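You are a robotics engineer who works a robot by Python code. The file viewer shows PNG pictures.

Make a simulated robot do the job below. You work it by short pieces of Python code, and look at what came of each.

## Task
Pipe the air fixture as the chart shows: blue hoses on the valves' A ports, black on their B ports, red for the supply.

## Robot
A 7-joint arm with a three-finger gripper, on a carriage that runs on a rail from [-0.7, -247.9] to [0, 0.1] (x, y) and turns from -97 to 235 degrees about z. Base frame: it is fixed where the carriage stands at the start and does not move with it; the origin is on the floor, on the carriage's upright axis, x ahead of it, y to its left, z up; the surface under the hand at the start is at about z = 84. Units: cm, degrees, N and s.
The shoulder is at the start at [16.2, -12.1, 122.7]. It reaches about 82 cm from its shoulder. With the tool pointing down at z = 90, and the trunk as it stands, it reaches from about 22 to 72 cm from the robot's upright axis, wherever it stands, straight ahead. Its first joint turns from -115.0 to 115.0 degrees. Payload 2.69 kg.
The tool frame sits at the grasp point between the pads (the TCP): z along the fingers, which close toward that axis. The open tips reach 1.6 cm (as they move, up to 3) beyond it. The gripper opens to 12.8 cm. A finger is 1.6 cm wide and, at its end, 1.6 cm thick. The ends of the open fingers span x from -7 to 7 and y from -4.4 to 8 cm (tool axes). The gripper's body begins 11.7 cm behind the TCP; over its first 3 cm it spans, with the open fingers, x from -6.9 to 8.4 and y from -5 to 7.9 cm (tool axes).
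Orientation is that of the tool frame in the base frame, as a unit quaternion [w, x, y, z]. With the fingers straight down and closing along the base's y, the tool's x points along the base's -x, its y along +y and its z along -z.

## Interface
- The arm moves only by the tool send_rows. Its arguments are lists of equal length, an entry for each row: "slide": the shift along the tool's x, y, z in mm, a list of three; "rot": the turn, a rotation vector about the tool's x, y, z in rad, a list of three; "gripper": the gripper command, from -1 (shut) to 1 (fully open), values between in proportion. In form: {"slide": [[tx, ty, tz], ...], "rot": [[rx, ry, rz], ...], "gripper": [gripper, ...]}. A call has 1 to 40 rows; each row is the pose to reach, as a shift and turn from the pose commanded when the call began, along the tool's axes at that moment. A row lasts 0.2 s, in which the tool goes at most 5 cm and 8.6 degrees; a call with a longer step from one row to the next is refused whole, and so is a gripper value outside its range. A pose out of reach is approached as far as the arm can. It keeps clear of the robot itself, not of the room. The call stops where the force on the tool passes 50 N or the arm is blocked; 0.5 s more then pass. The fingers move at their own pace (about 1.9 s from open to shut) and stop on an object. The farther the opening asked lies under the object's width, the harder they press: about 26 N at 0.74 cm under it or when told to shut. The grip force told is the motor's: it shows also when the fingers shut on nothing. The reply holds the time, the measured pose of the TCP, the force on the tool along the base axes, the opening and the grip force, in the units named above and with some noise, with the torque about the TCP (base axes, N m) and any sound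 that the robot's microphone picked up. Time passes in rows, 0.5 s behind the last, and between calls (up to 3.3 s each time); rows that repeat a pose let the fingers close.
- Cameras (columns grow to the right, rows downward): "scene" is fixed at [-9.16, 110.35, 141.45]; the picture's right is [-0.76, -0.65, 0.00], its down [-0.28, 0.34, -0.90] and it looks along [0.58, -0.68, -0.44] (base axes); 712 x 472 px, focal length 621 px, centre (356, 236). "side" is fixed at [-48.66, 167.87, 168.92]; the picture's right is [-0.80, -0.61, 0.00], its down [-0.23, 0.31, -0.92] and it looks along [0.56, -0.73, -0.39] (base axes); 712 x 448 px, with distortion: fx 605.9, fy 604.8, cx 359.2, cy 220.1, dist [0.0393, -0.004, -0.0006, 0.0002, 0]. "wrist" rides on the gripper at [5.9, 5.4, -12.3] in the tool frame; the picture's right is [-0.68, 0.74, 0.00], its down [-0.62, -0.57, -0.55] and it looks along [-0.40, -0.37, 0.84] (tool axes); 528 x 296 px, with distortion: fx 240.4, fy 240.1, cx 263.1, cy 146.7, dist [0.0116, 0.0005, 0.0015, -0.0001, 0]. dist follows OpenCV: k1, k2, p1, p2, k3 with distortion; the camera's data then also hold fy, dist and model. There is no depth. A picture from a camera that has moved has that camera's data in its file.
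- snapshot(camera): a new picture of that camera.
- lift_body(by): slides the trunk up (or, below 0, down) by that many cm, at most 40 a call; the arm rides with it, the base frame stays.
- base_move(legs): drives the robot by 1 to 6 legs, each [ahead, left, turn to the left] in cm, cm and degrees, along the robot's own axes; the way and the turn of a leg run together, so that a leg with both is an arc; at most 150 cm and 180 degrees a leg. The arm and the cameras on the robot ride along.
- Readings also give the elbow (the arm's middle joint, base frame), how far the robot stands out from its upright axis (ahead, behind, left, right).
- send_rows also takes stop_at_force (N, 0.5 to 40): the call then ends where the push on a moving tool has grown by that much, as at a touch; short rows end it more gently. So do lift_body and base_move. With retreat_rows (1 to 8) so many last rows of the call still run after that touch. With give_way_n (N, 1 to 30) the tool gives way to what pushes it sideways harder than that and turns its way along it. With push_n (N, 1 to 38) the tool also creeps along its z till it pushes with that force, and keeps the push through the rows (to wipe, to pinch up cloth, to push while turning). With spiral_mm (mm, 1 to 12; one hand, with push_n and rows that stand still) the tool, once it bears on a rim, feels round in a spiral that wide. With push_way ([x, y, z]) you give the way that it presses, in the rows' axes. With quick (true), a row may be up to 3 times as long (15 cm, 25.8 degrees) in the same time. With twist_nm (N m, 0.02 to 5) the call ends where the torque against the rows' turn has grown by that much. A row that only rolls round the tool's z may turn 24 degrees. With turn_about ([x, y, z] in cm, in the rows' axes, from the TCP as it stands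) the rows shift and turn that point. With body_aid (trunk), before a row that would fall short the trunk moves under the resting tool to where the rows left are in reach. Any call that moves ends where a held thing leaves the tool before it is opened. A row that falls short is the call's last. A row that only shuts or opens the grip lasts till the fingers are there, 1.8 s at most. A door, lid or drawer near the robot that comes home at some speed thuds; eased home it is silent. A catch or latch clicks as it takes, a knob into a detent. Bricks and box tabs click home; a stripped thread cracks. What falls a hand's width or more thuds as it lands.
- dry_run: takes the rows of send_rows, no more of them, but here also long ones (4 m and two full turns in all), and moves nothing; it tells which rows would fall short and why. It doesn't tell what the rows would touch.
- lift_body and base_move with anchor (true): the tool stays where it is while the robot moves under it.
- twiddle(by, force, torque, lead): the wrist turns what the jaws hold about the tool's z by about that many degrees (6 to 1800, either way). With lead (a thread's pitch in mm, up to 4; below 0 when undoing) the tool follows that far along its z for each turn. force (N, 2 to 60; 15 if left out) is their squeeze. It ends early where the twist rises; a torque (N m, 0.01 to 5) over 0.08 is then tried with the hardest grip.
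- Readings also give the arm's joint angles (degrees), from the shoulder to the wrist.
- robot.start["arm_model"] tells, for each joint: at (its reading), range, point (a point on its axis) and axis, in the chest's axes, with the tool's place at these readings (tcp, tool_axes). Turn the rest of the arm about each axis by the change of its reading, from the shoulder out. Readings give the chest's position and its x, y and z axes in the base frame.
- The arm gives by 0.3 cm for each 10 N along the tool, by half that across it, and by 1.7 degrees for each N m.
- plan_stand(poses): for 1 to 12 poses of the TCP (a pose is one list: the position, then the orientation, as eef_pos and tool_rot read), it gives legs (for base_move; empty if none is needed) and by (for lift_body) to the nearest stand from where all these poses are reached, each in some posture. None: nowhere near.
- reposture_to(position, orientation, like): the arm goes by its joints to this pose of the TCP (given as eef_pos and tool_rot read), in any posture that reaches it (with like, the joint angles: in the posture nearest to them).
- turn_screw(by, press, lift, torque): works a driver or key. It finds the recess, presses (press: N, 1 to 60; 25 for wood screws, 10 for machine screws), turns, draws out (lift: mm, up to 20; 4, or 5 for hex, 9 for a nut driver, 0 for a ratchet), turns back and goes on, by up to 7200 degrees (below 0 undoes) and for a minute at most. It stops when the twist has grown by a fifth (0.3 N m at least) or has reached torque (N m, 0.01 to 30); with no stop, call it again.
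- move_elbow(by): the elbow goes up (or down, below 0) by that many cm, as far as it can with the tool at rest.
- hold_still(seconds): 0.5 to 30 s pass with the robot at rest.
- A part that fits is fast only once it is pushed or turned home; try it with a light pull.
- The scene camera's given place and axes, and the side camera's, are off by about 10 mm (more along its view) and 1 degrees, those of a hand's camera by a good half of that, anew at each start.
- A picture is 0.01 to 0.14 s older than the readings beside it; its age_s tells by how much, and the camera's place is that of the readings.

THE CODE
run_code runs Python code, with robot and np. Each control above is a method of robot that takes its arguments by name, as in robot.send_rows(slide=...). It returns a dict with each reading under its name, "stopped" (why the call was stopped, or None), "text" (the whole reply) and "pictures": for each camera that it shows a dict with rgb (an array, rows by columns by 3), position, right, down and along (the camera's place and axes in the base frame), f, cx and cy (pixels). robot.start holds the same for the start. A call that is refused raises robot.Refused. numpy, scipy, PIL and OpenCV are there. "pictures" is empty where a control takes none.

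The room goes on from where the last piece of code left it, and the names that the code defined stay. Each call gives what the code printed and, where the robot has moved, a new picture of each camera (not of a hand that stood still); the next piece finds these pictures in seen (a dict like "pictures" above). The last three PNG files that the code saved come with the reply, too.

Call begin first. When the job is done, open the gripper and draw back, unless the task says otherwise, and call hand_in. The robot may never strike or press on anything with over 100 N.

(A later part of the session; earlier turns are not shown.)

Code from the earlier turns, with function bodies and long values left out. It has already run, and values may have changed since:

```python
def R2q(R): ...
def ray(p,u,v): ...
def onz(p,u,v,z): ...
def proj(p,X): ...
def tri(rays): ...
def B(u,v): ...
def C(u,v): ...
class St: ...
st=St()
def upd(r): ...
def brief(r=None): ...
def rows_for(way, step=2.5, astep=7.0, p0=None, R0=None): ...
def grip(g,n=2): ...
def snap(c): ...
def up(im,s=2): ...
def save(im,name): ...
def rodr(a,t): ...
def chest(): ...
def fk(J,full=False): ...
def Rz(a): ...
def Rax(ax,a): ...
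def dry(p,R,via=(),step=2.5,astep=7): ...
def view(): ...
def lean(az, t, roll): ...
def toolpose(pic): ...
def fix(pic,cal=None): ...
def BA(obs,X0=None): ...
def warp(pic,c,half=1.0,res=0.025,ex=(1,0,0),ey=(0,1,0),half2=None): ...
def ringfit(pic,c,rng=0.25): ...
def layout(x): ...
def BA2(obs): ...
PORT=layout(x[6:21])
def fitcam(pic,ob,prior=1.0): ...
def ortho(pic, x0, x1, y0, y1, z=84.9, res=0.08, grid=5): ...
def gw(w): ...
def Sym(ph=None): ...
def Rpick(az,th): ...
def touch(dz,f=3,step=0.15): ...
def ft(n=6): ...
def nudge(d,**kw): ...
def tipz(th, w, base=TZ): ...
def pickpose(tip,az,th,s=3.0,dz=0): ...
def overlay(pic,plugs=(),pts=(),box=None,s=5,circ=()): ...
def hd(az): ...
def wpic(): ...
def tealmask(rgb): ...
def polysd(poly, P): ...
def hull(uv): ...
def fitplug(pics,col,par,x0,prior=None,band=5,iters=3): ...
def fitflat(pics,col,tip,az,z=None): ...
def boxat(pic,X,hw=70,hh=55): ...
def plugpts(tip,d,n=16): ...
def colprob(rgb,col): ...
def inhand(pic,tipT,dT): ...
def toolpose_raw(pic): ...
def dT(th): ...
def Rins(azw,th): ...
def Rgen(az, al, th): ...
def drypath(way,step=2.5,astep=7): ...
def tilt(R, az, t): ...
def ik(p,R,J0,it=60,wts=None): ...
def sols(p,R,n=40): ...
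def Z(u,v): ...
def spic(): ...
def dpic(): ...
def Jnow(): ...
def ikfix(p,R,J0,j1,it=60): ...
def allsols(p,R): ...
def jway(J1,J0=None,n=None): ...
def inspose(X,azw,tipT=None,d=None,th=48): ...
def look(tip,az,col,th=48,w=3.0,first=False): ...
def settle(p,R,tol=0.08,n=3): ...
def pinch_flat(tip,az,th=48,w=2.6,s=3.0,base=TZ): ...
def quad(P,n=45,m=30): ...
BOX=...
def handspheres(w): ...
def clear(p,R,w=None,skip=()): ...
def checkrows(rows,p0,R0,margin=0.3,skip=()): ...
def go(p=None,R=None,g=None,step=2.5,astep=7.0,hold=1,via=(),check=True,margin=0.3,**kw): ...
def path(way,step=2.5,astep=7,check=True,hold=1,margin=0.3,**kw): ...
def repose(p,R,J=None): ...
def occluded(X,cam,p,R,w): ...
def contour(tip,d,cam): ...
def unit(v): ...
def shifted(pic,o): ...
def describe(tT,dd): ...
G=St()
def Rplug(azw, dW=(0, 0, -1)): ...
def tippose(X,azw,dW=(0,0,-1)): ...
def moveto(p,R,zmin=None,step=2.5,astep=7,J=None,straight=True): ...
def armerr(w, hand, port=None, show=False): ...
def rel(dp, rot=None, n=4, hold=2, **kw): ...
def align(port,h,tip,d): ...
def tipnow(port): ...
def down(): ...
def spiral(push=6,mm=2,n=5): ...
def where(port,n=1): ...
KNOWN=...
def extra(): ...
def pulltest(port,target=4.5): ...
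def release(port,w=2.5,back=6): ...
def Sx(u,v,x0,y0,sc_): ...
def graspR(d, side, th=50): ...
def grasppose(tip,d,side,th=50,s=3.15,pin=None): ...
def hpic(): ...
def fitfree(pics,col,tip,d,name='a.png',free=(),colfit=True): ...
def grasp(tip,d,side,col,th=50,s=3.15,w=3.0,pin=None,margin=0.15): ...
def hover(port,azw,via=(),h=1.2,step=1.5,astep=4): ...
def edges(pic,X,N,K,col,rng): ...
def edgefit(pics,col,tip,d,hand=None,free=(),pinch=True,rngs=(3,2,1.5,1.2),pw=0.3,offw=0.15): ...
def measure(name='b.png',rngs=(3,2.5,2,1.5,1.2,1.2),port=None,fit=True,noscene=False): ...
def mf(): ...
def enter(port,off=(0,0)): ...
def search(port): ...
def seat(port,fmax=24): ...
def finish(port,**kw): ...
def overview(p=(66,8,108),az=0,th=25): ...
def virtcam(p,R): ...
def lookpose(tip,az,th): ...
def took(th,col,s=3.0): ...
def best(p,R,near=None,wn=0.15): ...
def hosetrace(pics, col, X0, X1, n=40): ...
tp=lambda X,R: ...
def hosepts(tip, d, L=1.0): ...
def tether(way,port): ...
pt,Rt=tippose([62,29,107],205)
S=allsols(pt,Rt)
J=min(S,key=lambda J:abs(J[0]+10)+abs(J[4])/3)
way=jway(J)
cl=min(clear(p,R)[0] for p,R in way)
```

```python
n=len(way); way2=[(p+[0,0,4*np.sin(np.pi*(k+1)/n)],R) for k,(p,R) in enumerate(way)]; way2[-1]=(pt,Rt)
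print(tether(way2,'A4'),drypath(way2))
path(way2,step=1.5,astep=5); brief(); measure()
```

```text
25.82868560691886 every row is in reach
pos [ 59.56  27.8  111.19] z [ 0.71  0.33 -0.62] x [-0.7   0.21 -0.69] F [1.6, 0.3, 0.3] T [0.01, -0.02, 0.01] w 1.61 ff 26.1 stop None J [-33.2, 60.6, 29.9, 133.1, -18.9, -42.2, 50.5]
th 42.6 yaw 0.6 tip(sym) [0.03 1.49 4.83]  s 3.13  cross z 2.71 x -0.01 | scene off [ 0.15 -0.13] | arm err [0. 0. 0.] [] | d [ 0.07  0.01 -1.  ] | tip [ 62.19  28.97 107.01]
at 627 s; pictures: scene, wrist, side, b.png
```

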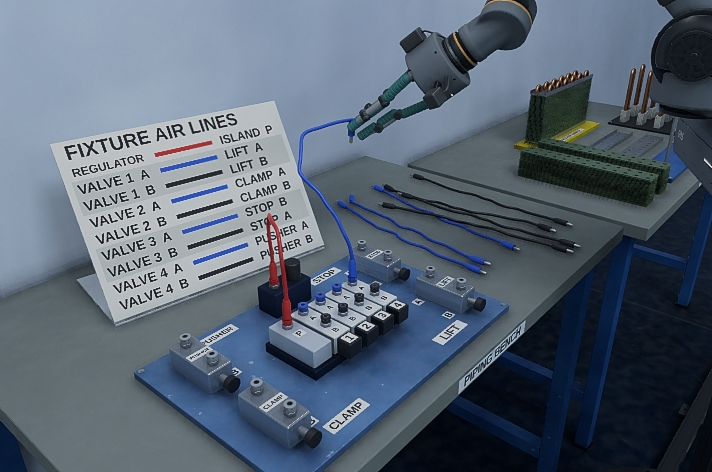

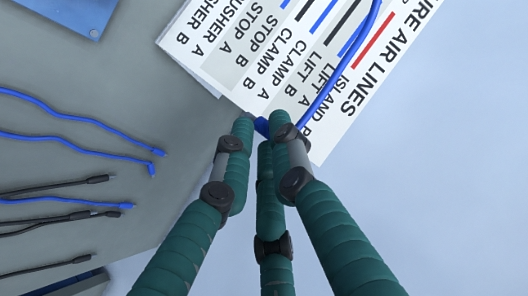

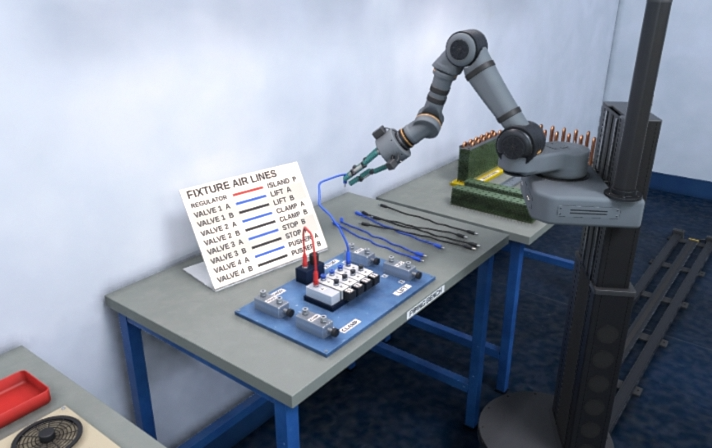

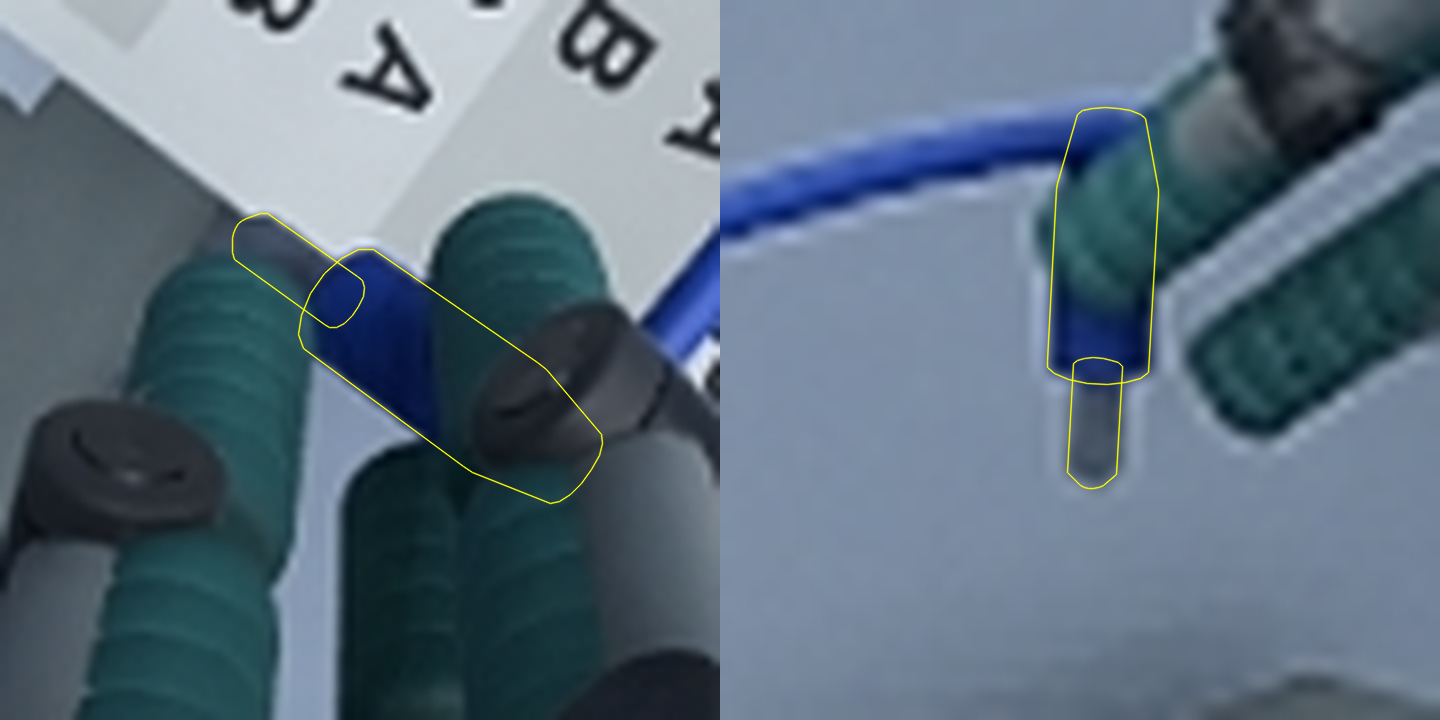

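```python
way=[tippose([55,38,109],208),tippose([51,50,111],212),tippose([53,63,107],216),tippose([56.5,69,101],218)]
print(tether(way,'A4'),drypath(way))
path(way,step=1.5,astep=4,stop_at_force=4); brief()
save(up(spic()['rgb'][130:400,130:430],4),'a.png')
```

```text
28.71449699715444 every row is in reach
pos [ 54.26  67.45 105.6 ] z [ 0.58  0.45 -0.68] x [-0.78  0.04 -0.63] F [0.0, 0.5, -0.4] T [0.02, -0.03, -0.02] w 1.61 ff 25.7 stop None J [-33.9, 9.2, 60.2, 73.2, 97.5, -14.3, -47.7]
at 647 s; pictures: scene, wrist, side, a.png
```

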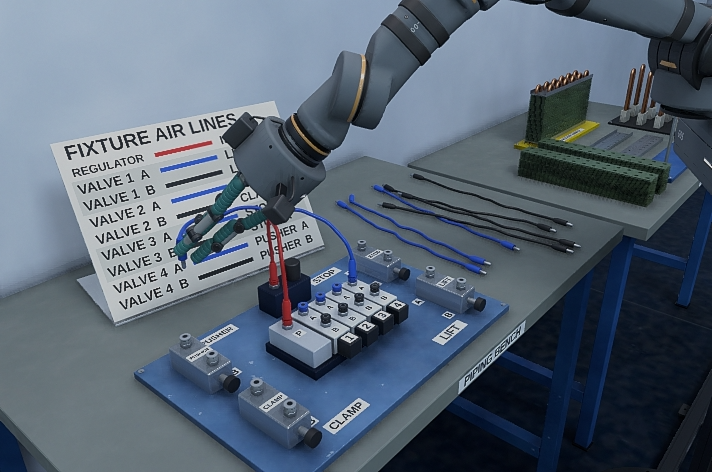

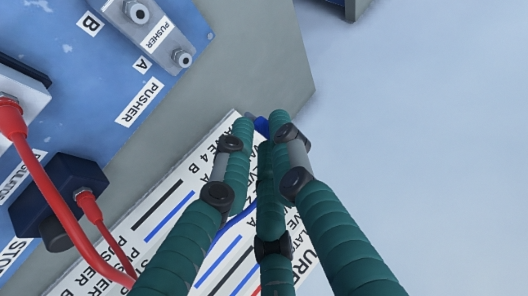

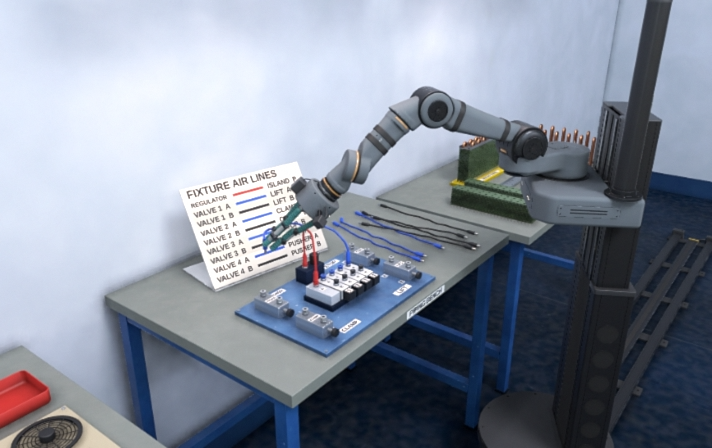

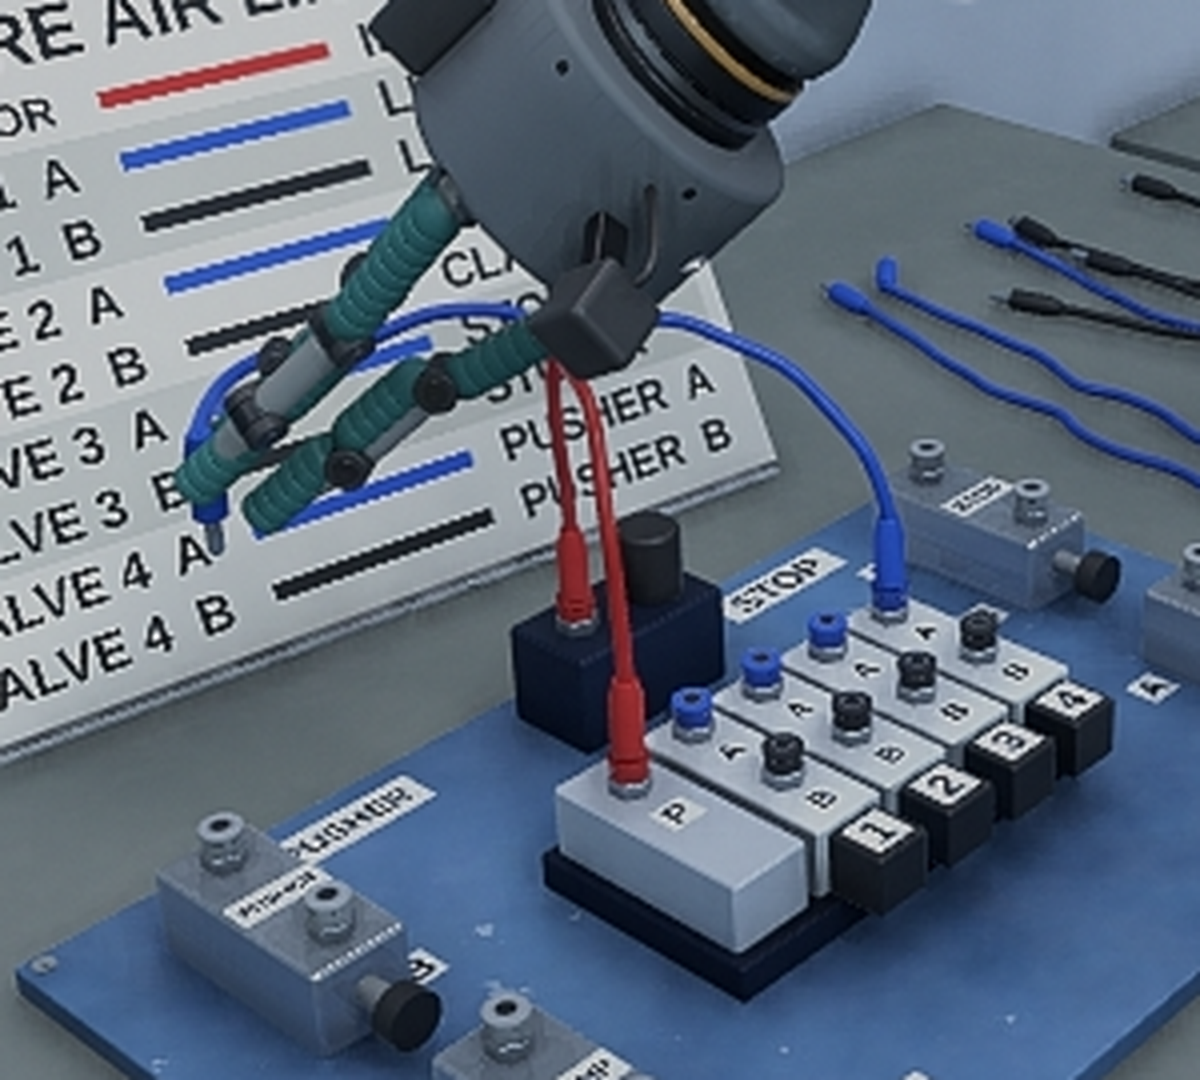

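```python
tip,d=hover('UA',214,step=1.0)
save(up(G.s['rgb'][170:400,130:430],4),'a.png')
```

```text
seated clearance [(0.4, 'UA'), (0.6, 'cylU'), (1.99, 'UB')]
pos [55.11 68.61 95.76] z [ 0.61  0.42 -0.67] x [-0.77  0.1  -0.63] F [0.6, -0.1, 0.0] T [0.0, -0.02, 0.0] w 1.61 ff 25.7 stop None J [-34.9, 9.2, 79.0, 56.2, 92.4, -18.5, -36.9]
th 42.7 yaw 0.7 tip(sym) [0.04 1.48 4.85]  s 3.13  cross z 2.73 x -0.00 | scene off [-0.01 -0.02] | arm err [ 0.09 -0.1   0.11] ['UA', 'UB'] | d [ 0.  0. -1.] | tip [0.18 0.06 1.04]
at 649 s; pictures: scene, wrist, side, b.png, a.png
```

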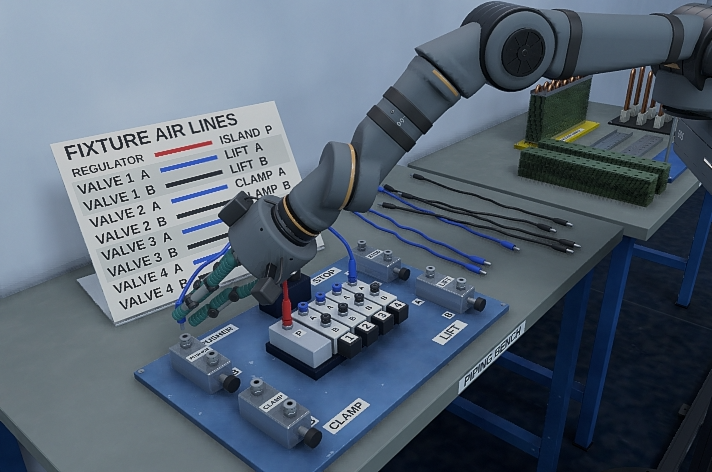

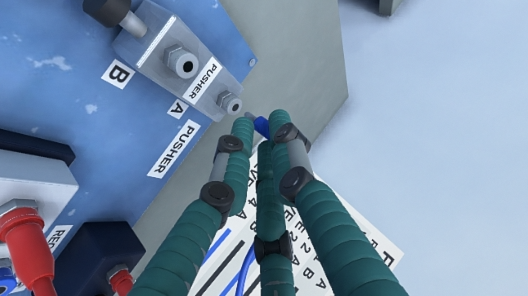

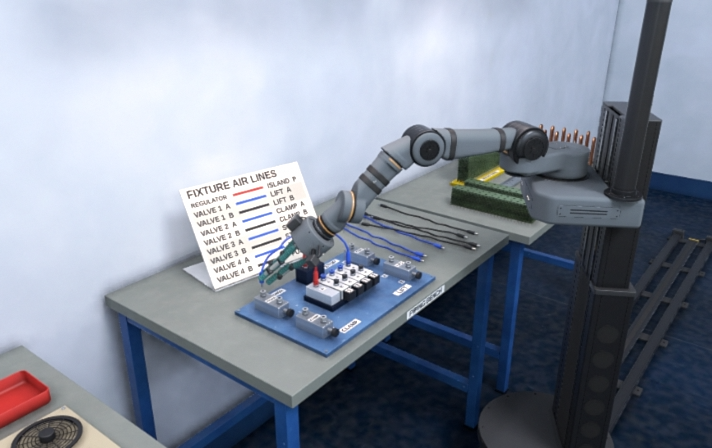

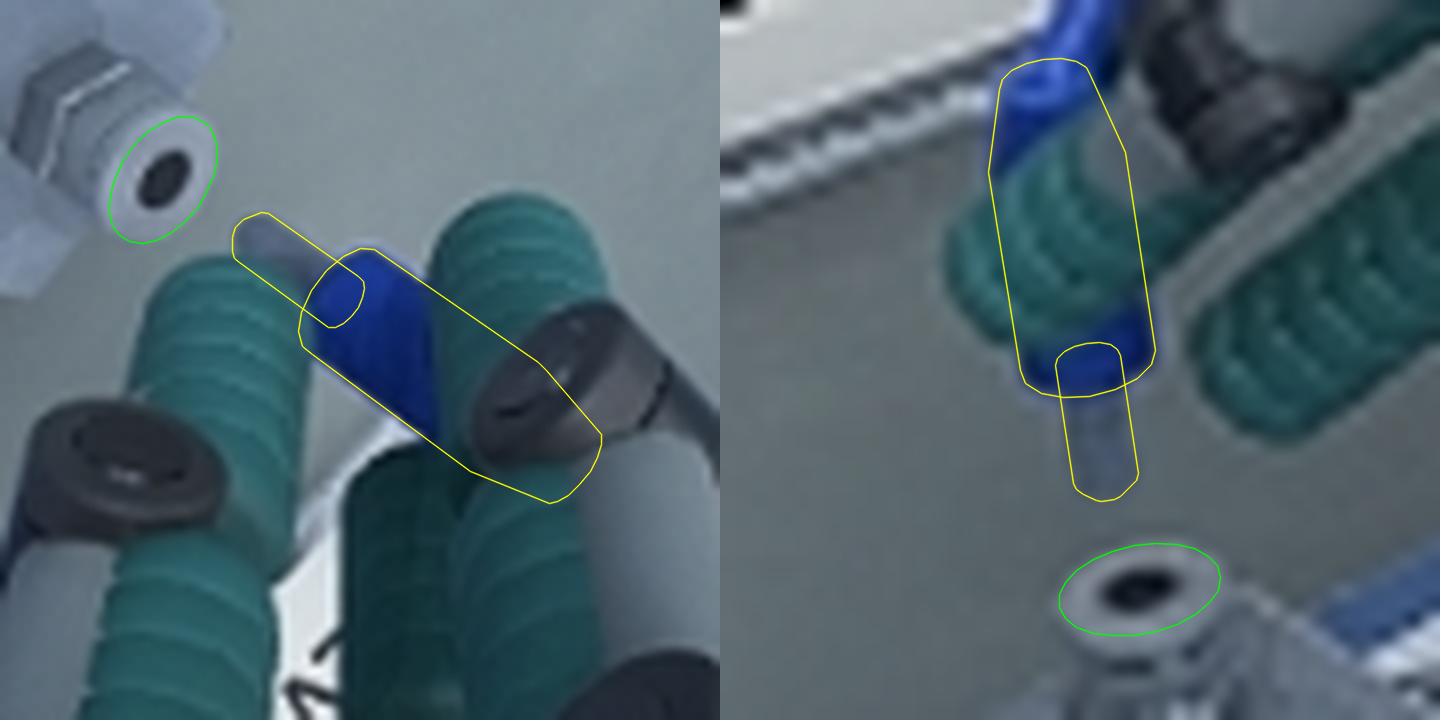

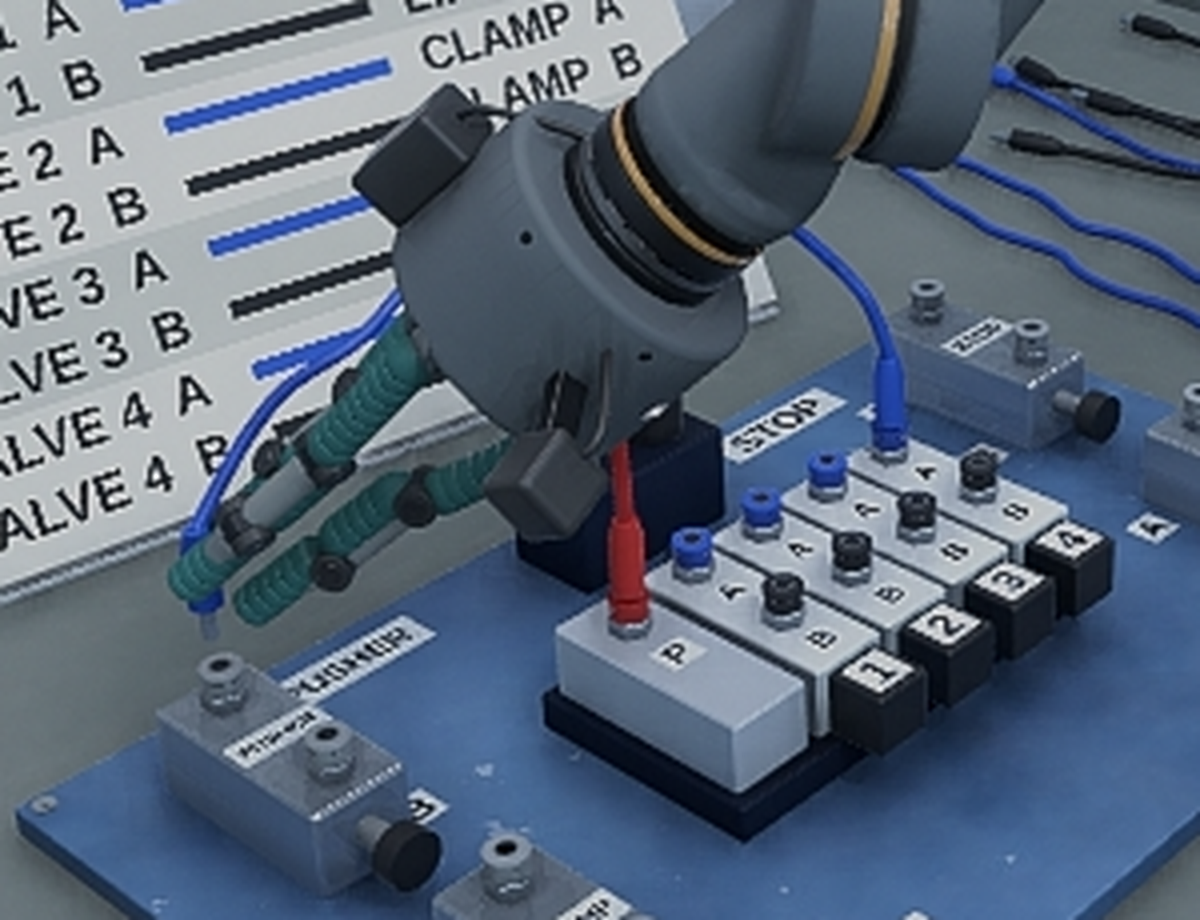

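```python
if finish('UA'):
    go(st.p+[-5,-2,10],step=1.5); s=spic(); save(up(s['rgb'][170:400,130:430],4),'a.png')
```

```text
aligned [-0.15  0.05  0.52]
  [-0.02 -0.03  0.23] [ 0.02 -0.3  -0.06]
  [ 0.07  0.02 -0.  ] [ 0.1   0.32 -0.19]
  [ 0.02 -0.03 -0.2 ] [-0.38 -0.17 -0.02]
  [-0.03 -0.   -0.23] [-0.25 -0.16  0.17]
  [ 0.06  0.02 -0.43] [ 0.07 -0.59  1.71]
in at (0, 0)
  [ 0.06  0.01 -0.51] [-0.29 -0.88  3.81] 1.61 ['stops so far: 1']
  [-0.01  0.01 -0.51] [-0.18 -0.48  5.32] 1.61 ['stops so far: 1']
  [-0.02  0.   -0.81] [0.58 0.06 5.51] 1.61 ['stops so far: 1']
  [ 0.    0.02 -0.85] [-0.36 -1.53  7.89] 1.61 ['stops so far: 1']
  [ 0.07  0.03 -0.94] [-0.76 -0.93  9.04] 1.61 ['stops so far: 1']
  [ 0.17  0.06 -1.04] [-0.78 -0.97 10.81] 1.61 ['stops so far: 1']
  [ 0.13  0.08 -1.03] [-1.02 -1.15 13.56] 1.61 ['stops so far: 1']
  [ 0.11  0.12 -1.05] [-0.61 -1.87 15.67] 1.61 ['stops so far: 1']
  [ 0.08  0.07 -1.53] [-0.23 -0.74 13.54] 1.61 ['heard: snap', 'stops so far: 1']
th 42.7 yaw 0.7 tip(sym) [0.04 1.48 4.85]  s 3.13  cross z 2.73 x -0.00 | scene off [0. 0.] | arm err [0.05 0.04 0.06] ['UB'] | d [ 0.02  0.01 -1.  ] | tip [ 0.08  0.07 -1.53]
unloaded [ 0.13  0.05 -1.61] [0.93 1.65 4.28]
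pull [-0.04 -0.05 -1.58] [ 3.5   4.14 -4.45] ['stops so far: 1']
holds False
at 676 s; pictures: scene, wrist, side, b.png
```

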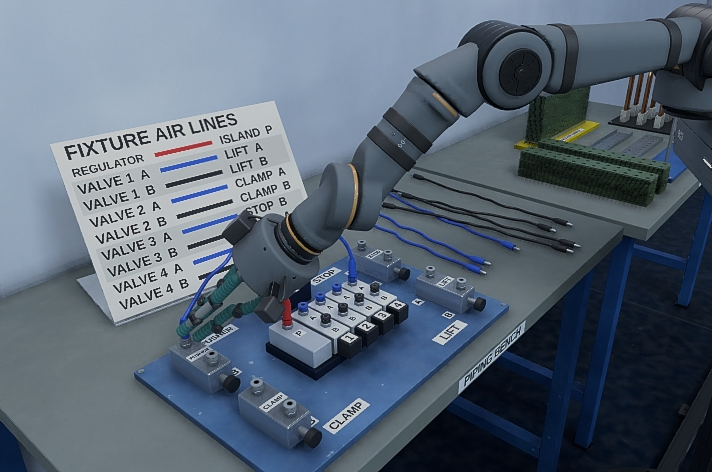

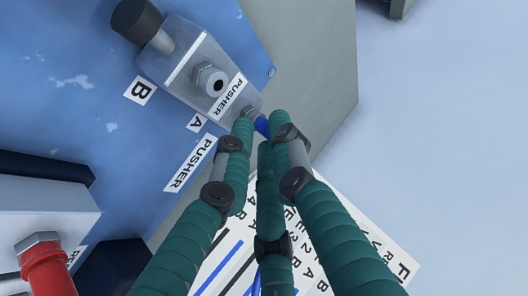

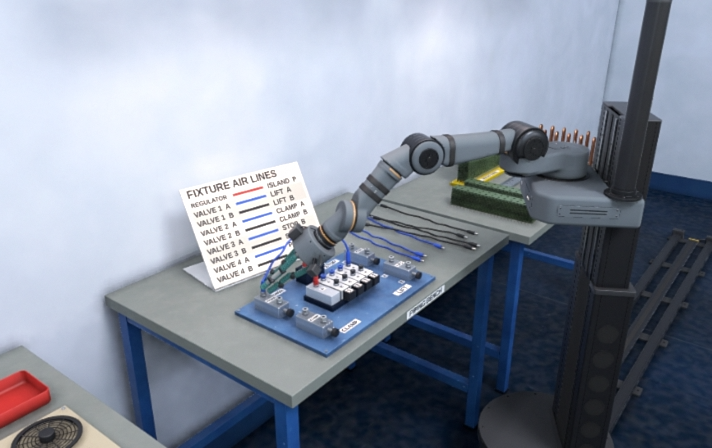

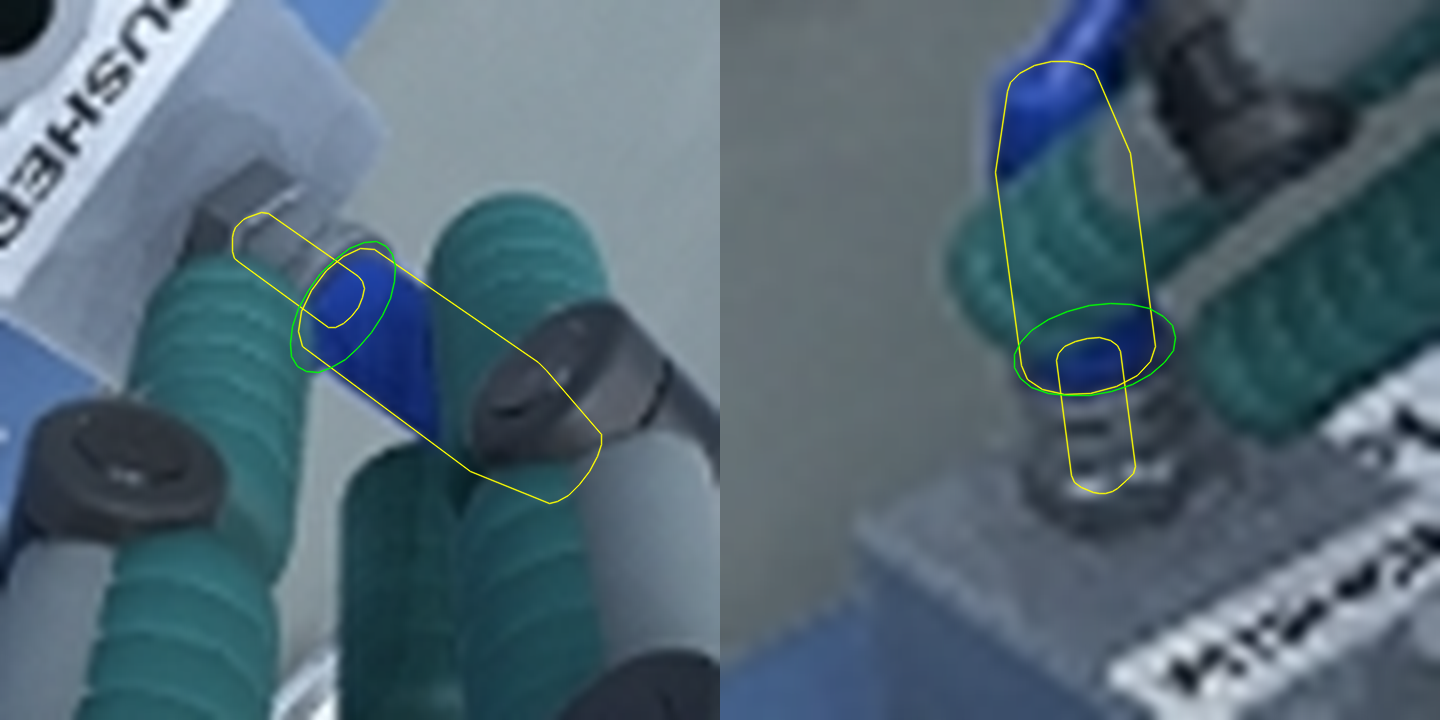

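```python
KNOWN=KNOWN+('stops so far',)
def pulltest(port,target=5.0):
    F=mf()
    if F[2]>3: rel([0,0,F[2]*0.045],n=3,hold=3)
    F=mf(); e0=where(port); print('unloaded',e0,F)
    for k in range(10):
        lat=np.clip(F[:2]*0.015,-0.05,0.05)
        rel([lat[0],lat[1],0.12],n=1,hold=3); F=mf()
        if F[2]<-target: break
    e=where(port); print('pull',e,F,extra())
    ok=F[2]<-target and e[2]-e0[2]<0.3
    rel([0,0,F[2]*0.05],n=2,hold=2); return ok
ok=pulltest('UA'); print(ok)
if ok:
    release('UA'); go(st.p+[-5,-2,10],step=1.5); s=spic(); save(up(s['rgb'][170:400,130:430],4),'a.png')
```

```text
unloaded [-0.04 -0.05 -1.57] [ 1.6   1.96 -2.08]
pull [-0.05 -0.05 -1.57] [ 0.55  1.53 -5.19] []
True
open 2.47 [-0.13, 0.41, -0.45] []
pos [51.38 66.03 97.33] z [ 0.61  0.42 -0.67] x [-0.77  0.1  -0.63] F [0.4, 0.8, 0.5] T [-0.01, 0.01, 0.0] w 2.47 ff 0.1 stop None J [-55.2, 33.7, 71.1, 71.0, 62.6, -17.7, -9.5]
at 683 s; pictures: scene, wrist, side, a.png
```

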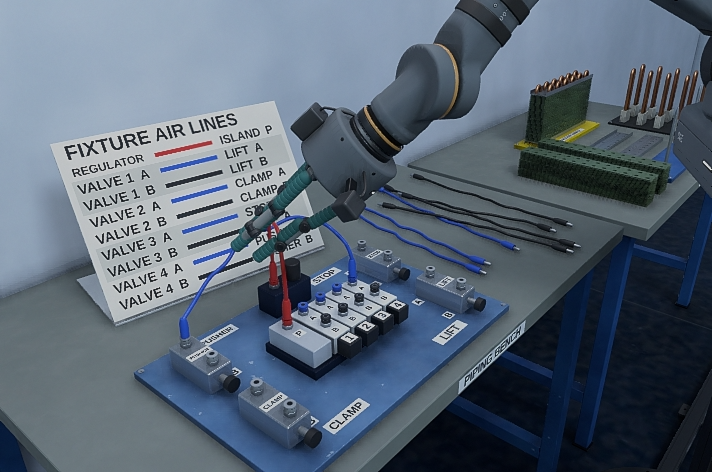

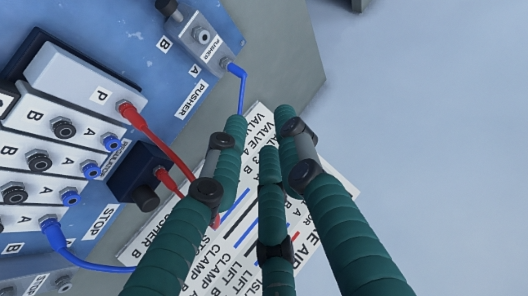

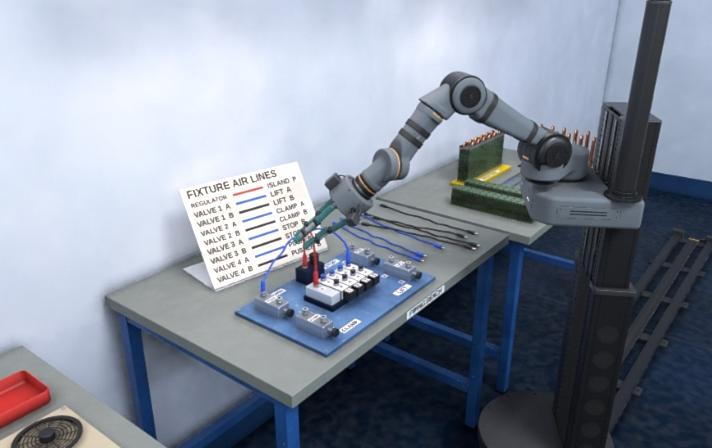

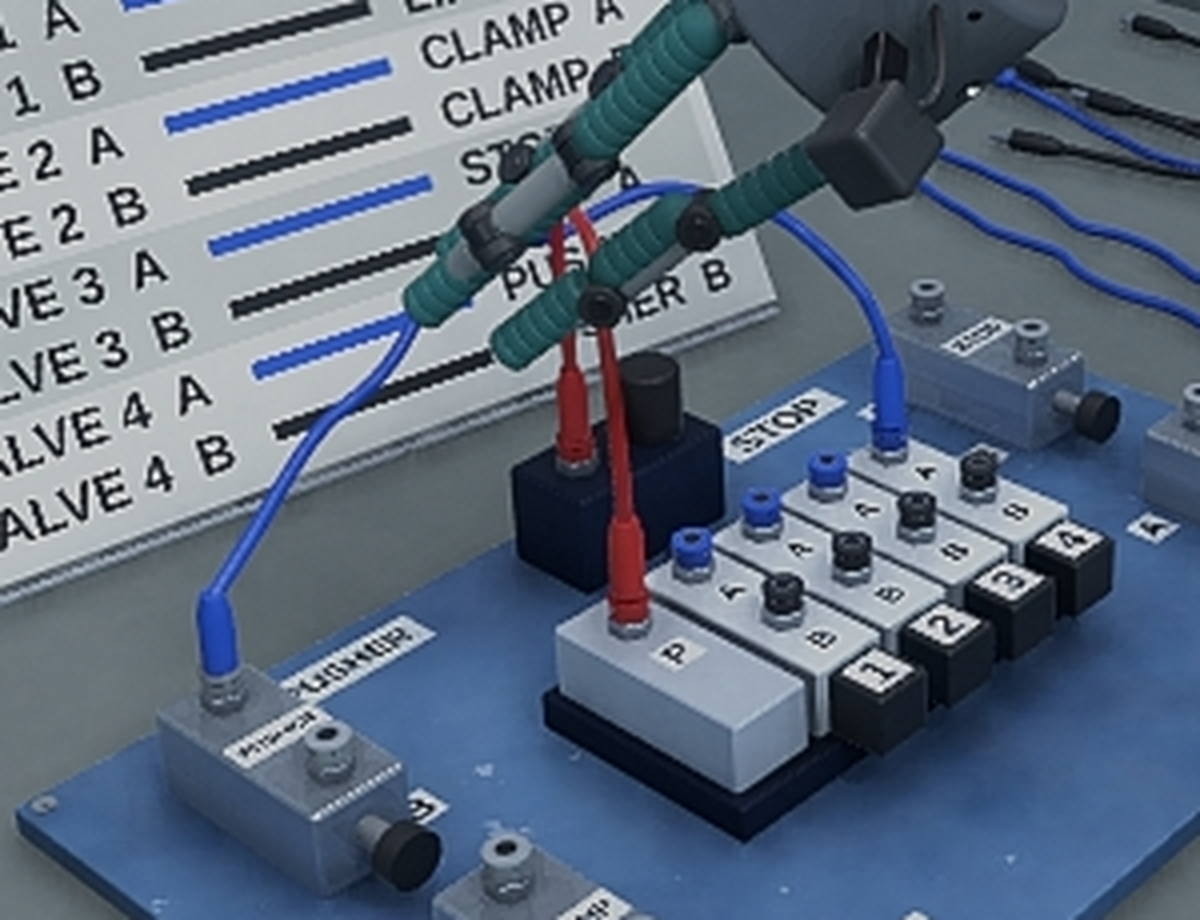

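```python
def relax(force=False):
    J=Jnow()
    if force or abs(J[0])>60 or abs(J[4])>110 or J[3]<30:
        Jb=best(st.p,st.R,wn=0.0)
        try: repose(st.p.copy(),st.R.copy(),Jb); print('relaxed',Jnow())
        except Exception as e: print('relax failed',e)
go(st.p+[0,-4,7]); st.g=gw(3)
moveto([52,35,116],Rins(205,48)); moveto([70,10,108],Rpick(-20,40)); relax(); brief()
go([77,10,98],Rpick(-20,40)); upd(robot.hold_still(seconds=0.5)); brief()
w=hpic(); save(ortho(w,66,90,-10,20,z=84.5,res=0.03),'a.png')
```

```text
pos [ 69.89   9.95 107.95] z [ 0.6  -0.22 -0.77] x [ 0.45 -0.7   0.55] F [-0.4, 0.4, 0.5] T [0.02, 0.0, 0.04] w 2.96 ff 0.1 stop None J [-53.7, 87.2, 53.9, 71.1, -39.6, 22.5, -110.0]
pos [76.99  9.92 98.05] z [ 0.6  -0.22 -0.77] x [ 0.45 -0.7   0.55] F [0.1, -0.2, 0.2] T [-0.02, 0.03, 0.0] w 2.96 ff 0.0 stop None J [-38.6, 70.8, 73.7, 52.9, -43.7, 21.8, -104.4]
at 696 s; pictures: scene, wrist, side, a.png
```

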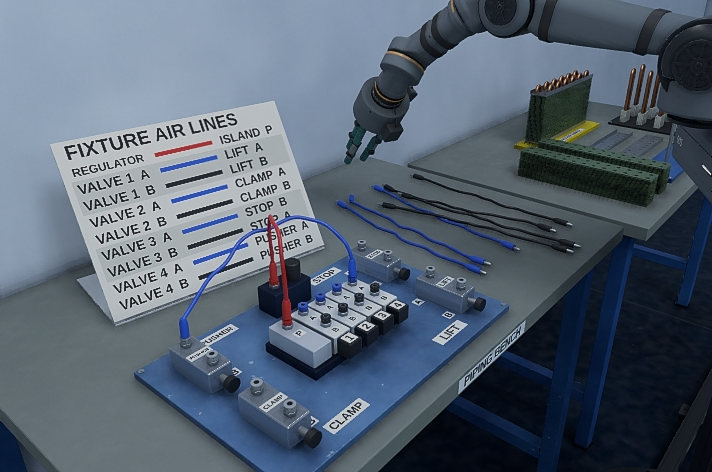

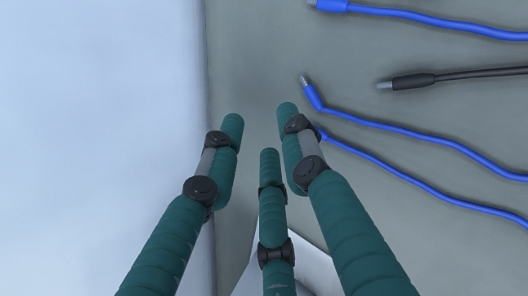

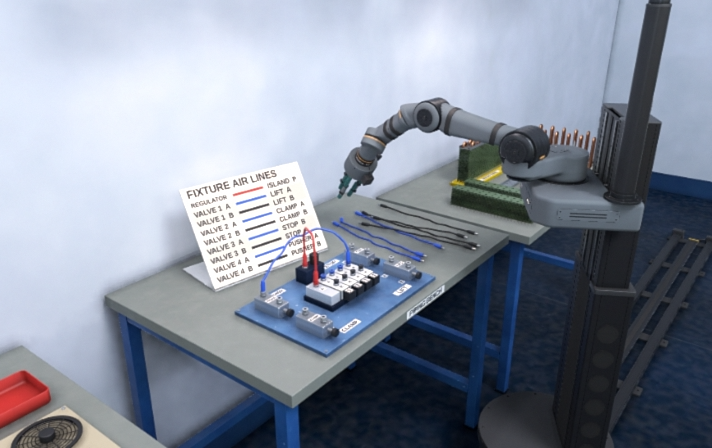

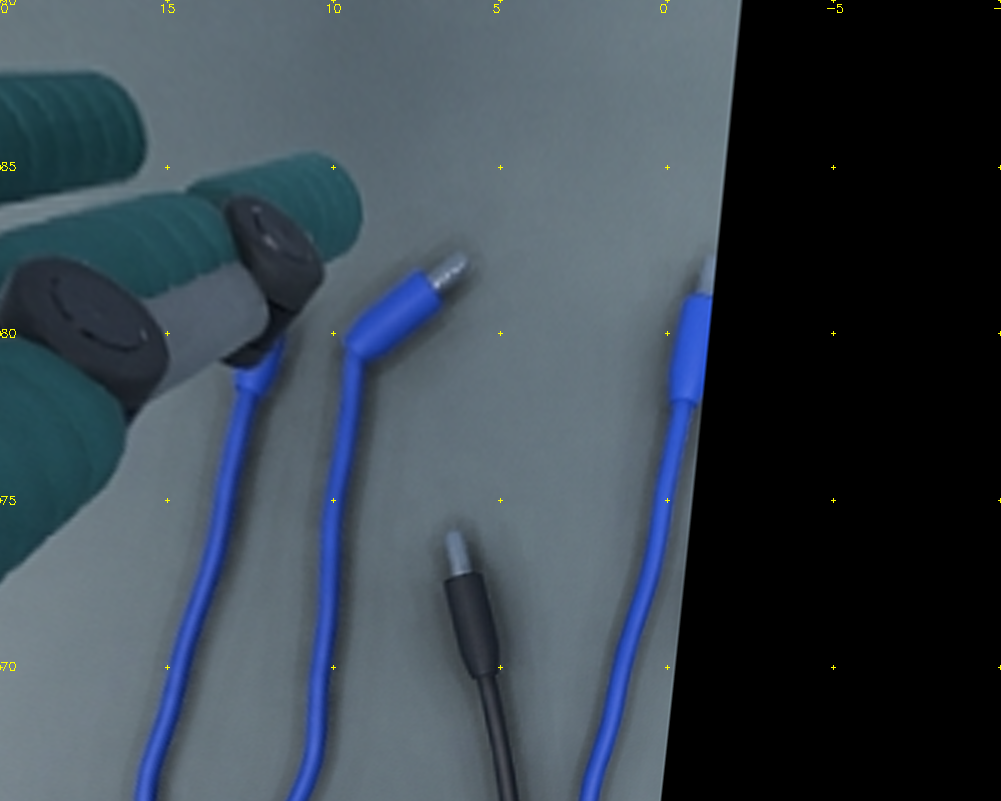

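```python
import inspect
w=hpic(); s=spic(); d=dpic()
save(up(w['rgb'],2),'a.png'); save(up(s['rgb'],2),'b.png'); save(ortho(w,60,92,-18,25,z=84.4,res=0.05),'c.png'); brief()
```

```text
pos [76.99  9.92 98.05] z [ 0.6  -0.22 -0.77] x [ 0.45 -0.7   0.55] F [0.1, -0.2, 0.2] T [-0.02, 0.03, 0.0] w 2.96 ff 0.0 stop None J [-38.6, 70.8, 73.7, 52.9, -43.7, 21.8, -104.4]
at 696 s; pictures: a.png, b.png, c.png
```

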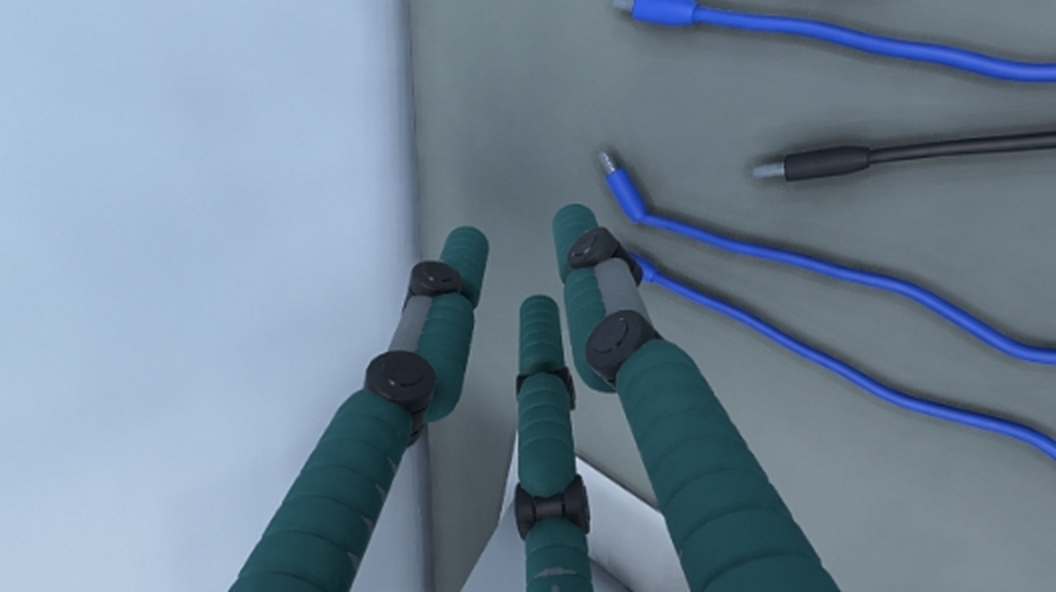

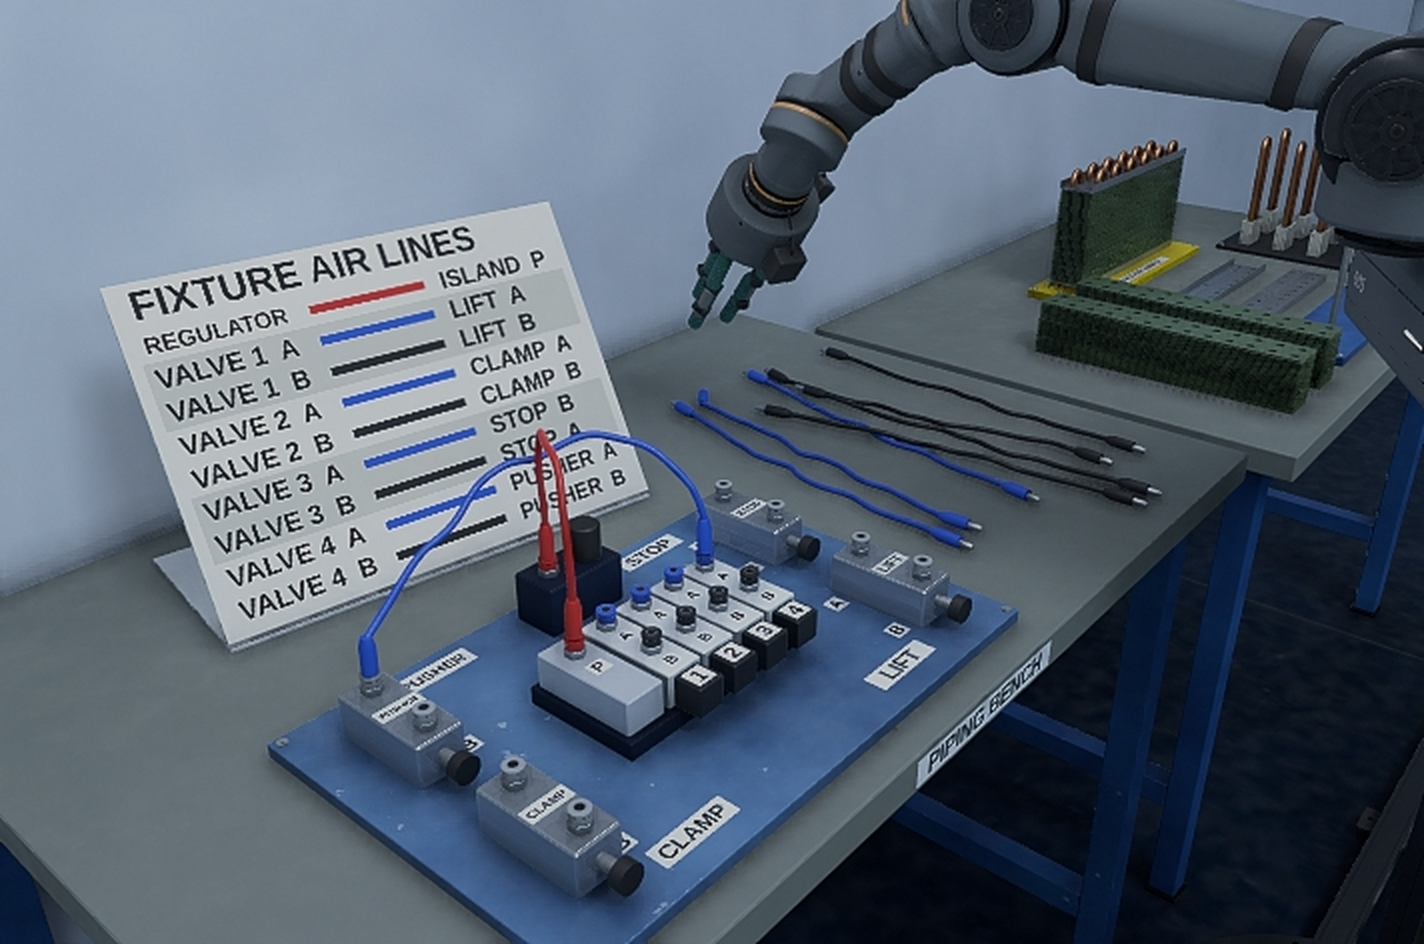

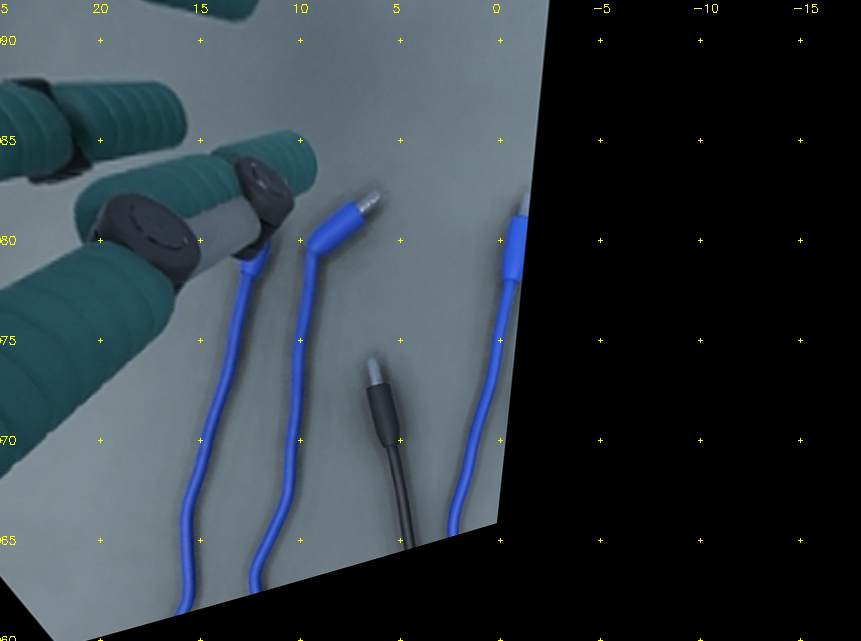

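```python
print(BOX)
tip,az=look(np.array([82.3,6.0,84.5]),-50,'blue',th=50,first=True); brief()
w=wpic(); save(ortho(w,70,90,-3,19,z=84.5,res=0.03,grid=2),'c.png')
```

```text
{'island': ((41.2, 41.6, 84), (50.6, 60.5, 89.8)), 'coils': ((38.3, 41.8, 84), (41.3, 56.3, 89.3)), 'reg': ((56.2, 46.2, 84), (60.4, 54, 89.8)), 'knob': ((57, 47, 84), (59.6, 49.5, 92.7)), 'plate': ((30, 26, 83), (62.5, 76.3, 84.8)), 'table': ((26.5, -18, 70), (98, 92, 83.9)), 'table2': ((24, -120, 70), (86, -18, 88)), 'cylL': ((np.float64(34.1239656439876), np.float64(30.275756147714855), 84), (np.float64(44.1239656439876), np.float64(33.87575614771485), 88.9)), 'rodL': ((np.float64(30.923965643987604), np.float64(30.975756147714854), 84), (np.float64(34.1239656439876), np.float64(33.17575614771486), 88)), 'cylS': ((np.float64(49.10726969951368), np.float64(30.225925947255813), 84), (np.float64(59.10726969951368), np.float64(33.82592594725581), 88.9)), 'rodS': ((np.float64(45.90726969951368), np.float64(30.925925947255813), 84), (np.float64(49.10726969951368), np.float64(33.125925947255816), 88)), 'cylC': ((np.float64(34.250197707273415), np.float64(68.23212333758208), 84), (np.float64(44.250197707273415), np.float64(71.83212333758208), 88.9)), 'rodC': ((np.float64(31.050197707273416), np.float64(68.93212333758208), 84), (np.float64(34.250197707273415), np.float64(71.13212333758207), 88)), 'cylU': ((np.float64(49.23350176279949), np.float64(68.18229313712304), 84), (np.float64(59.23350176279949), np.float64(71.78229313712303), 88.9)), 'rodU': ((np.float64(46.03350176279949), np.float64(68.88229313712304), 84), (np.float64(49.23350176279949), np.float64(71.08229313712303), 88))}
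Traceback (most recent call last):
  File "code96", line 2, in <module>
    tip,az=look(np.array([82.3,6.0,84.5]),-50,'blue',th=50,first=True); brief()
           ~~~~^^^^^^^^^^^^^^^^^^^^^^^^^^^^^^^^^^^^^^^^^^^^^^^^^^^^^^^
  File "code34", line 14, in look
    if first: moveto(p+[0,0,4],R)
              ~~~~~~^^^^^^^^^^^^^
  File "code44", line 4, in moveto
    if J is None: raise Exception('no IK')
                  ^^^^^^^^^^^^^^^^^^^^^^^^
Exception: no IK
at 696 s; pictures: none, as the robot has not moved
```

```python
print({k:v for k,v in st.r.items() if k not in ('pictures','text')})
tip=np.array([82.3,6.0,84.5])
pl,Rl=lookpose(tip,-50,50); pp,Rp=pickpose(tip,-50,50,3.1); print(pl,pp,clear(pl,Rl,3)[:3],clear(pp,Rp,3)[:3])
print(len(allsols(pl,Rl)),len(allsols(pp,Rp)))
print(robot.plan_stand(poses=[list(map(float,np.r_[pl,R2q(Rl)])),list(map(float,np.r_[pp,R2q(Rp)]))]))
```

```text
{'stopped': None, 'time_s': 695.6, 'eef_pos': [76.99, 9.92, 98.05], 'tool_rot': [-0.031, 0.852, -0.399, 0.339], 'wrist_force': [0.1, -0.2, 0.2], 'mean force': [0.05, 0.23, -0.4], 'torque': [-0.02, 0.03, 0.0], 'width': 2.96, 'finger_force': 0.0, 'joint angles': [-38.6, 70.8, 73.7, 52.9, -43.7, 21.8, -104.4], 'elbow': [39.2, 16.76, 130.42], 'trunk travel left (down, up)': [-87.5, 11.5], 'robot x, y, heading': [-0.28, -0.15, 30.7], 'stands out': [74.8, 147.5, 24.5, 237.4], 'chest position': [-0.11, -0.18, 125.89], 'chest axes': [[0.8616, 0.5075, 0.0001], [-0.5075, 0.8616, 0.0], [-0.0001, 0.0, 1.0]], 'stops so far': 1}
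[83.51  9.23 90.99] [79.22  9.67 86.99] [(2.71, 'chart'), (3.88, 'table'), (16.38, 'plate')] [(-0.12, 'table'), (3.04, 'chart'), (10.52, 'plate')]
0 0
{'stopped': None, 'text': 'legs: None\nby: None', 'legs': None, 'by': None, 'pictures': {}}
at 696 s; pictures: scene, wrist, side
```

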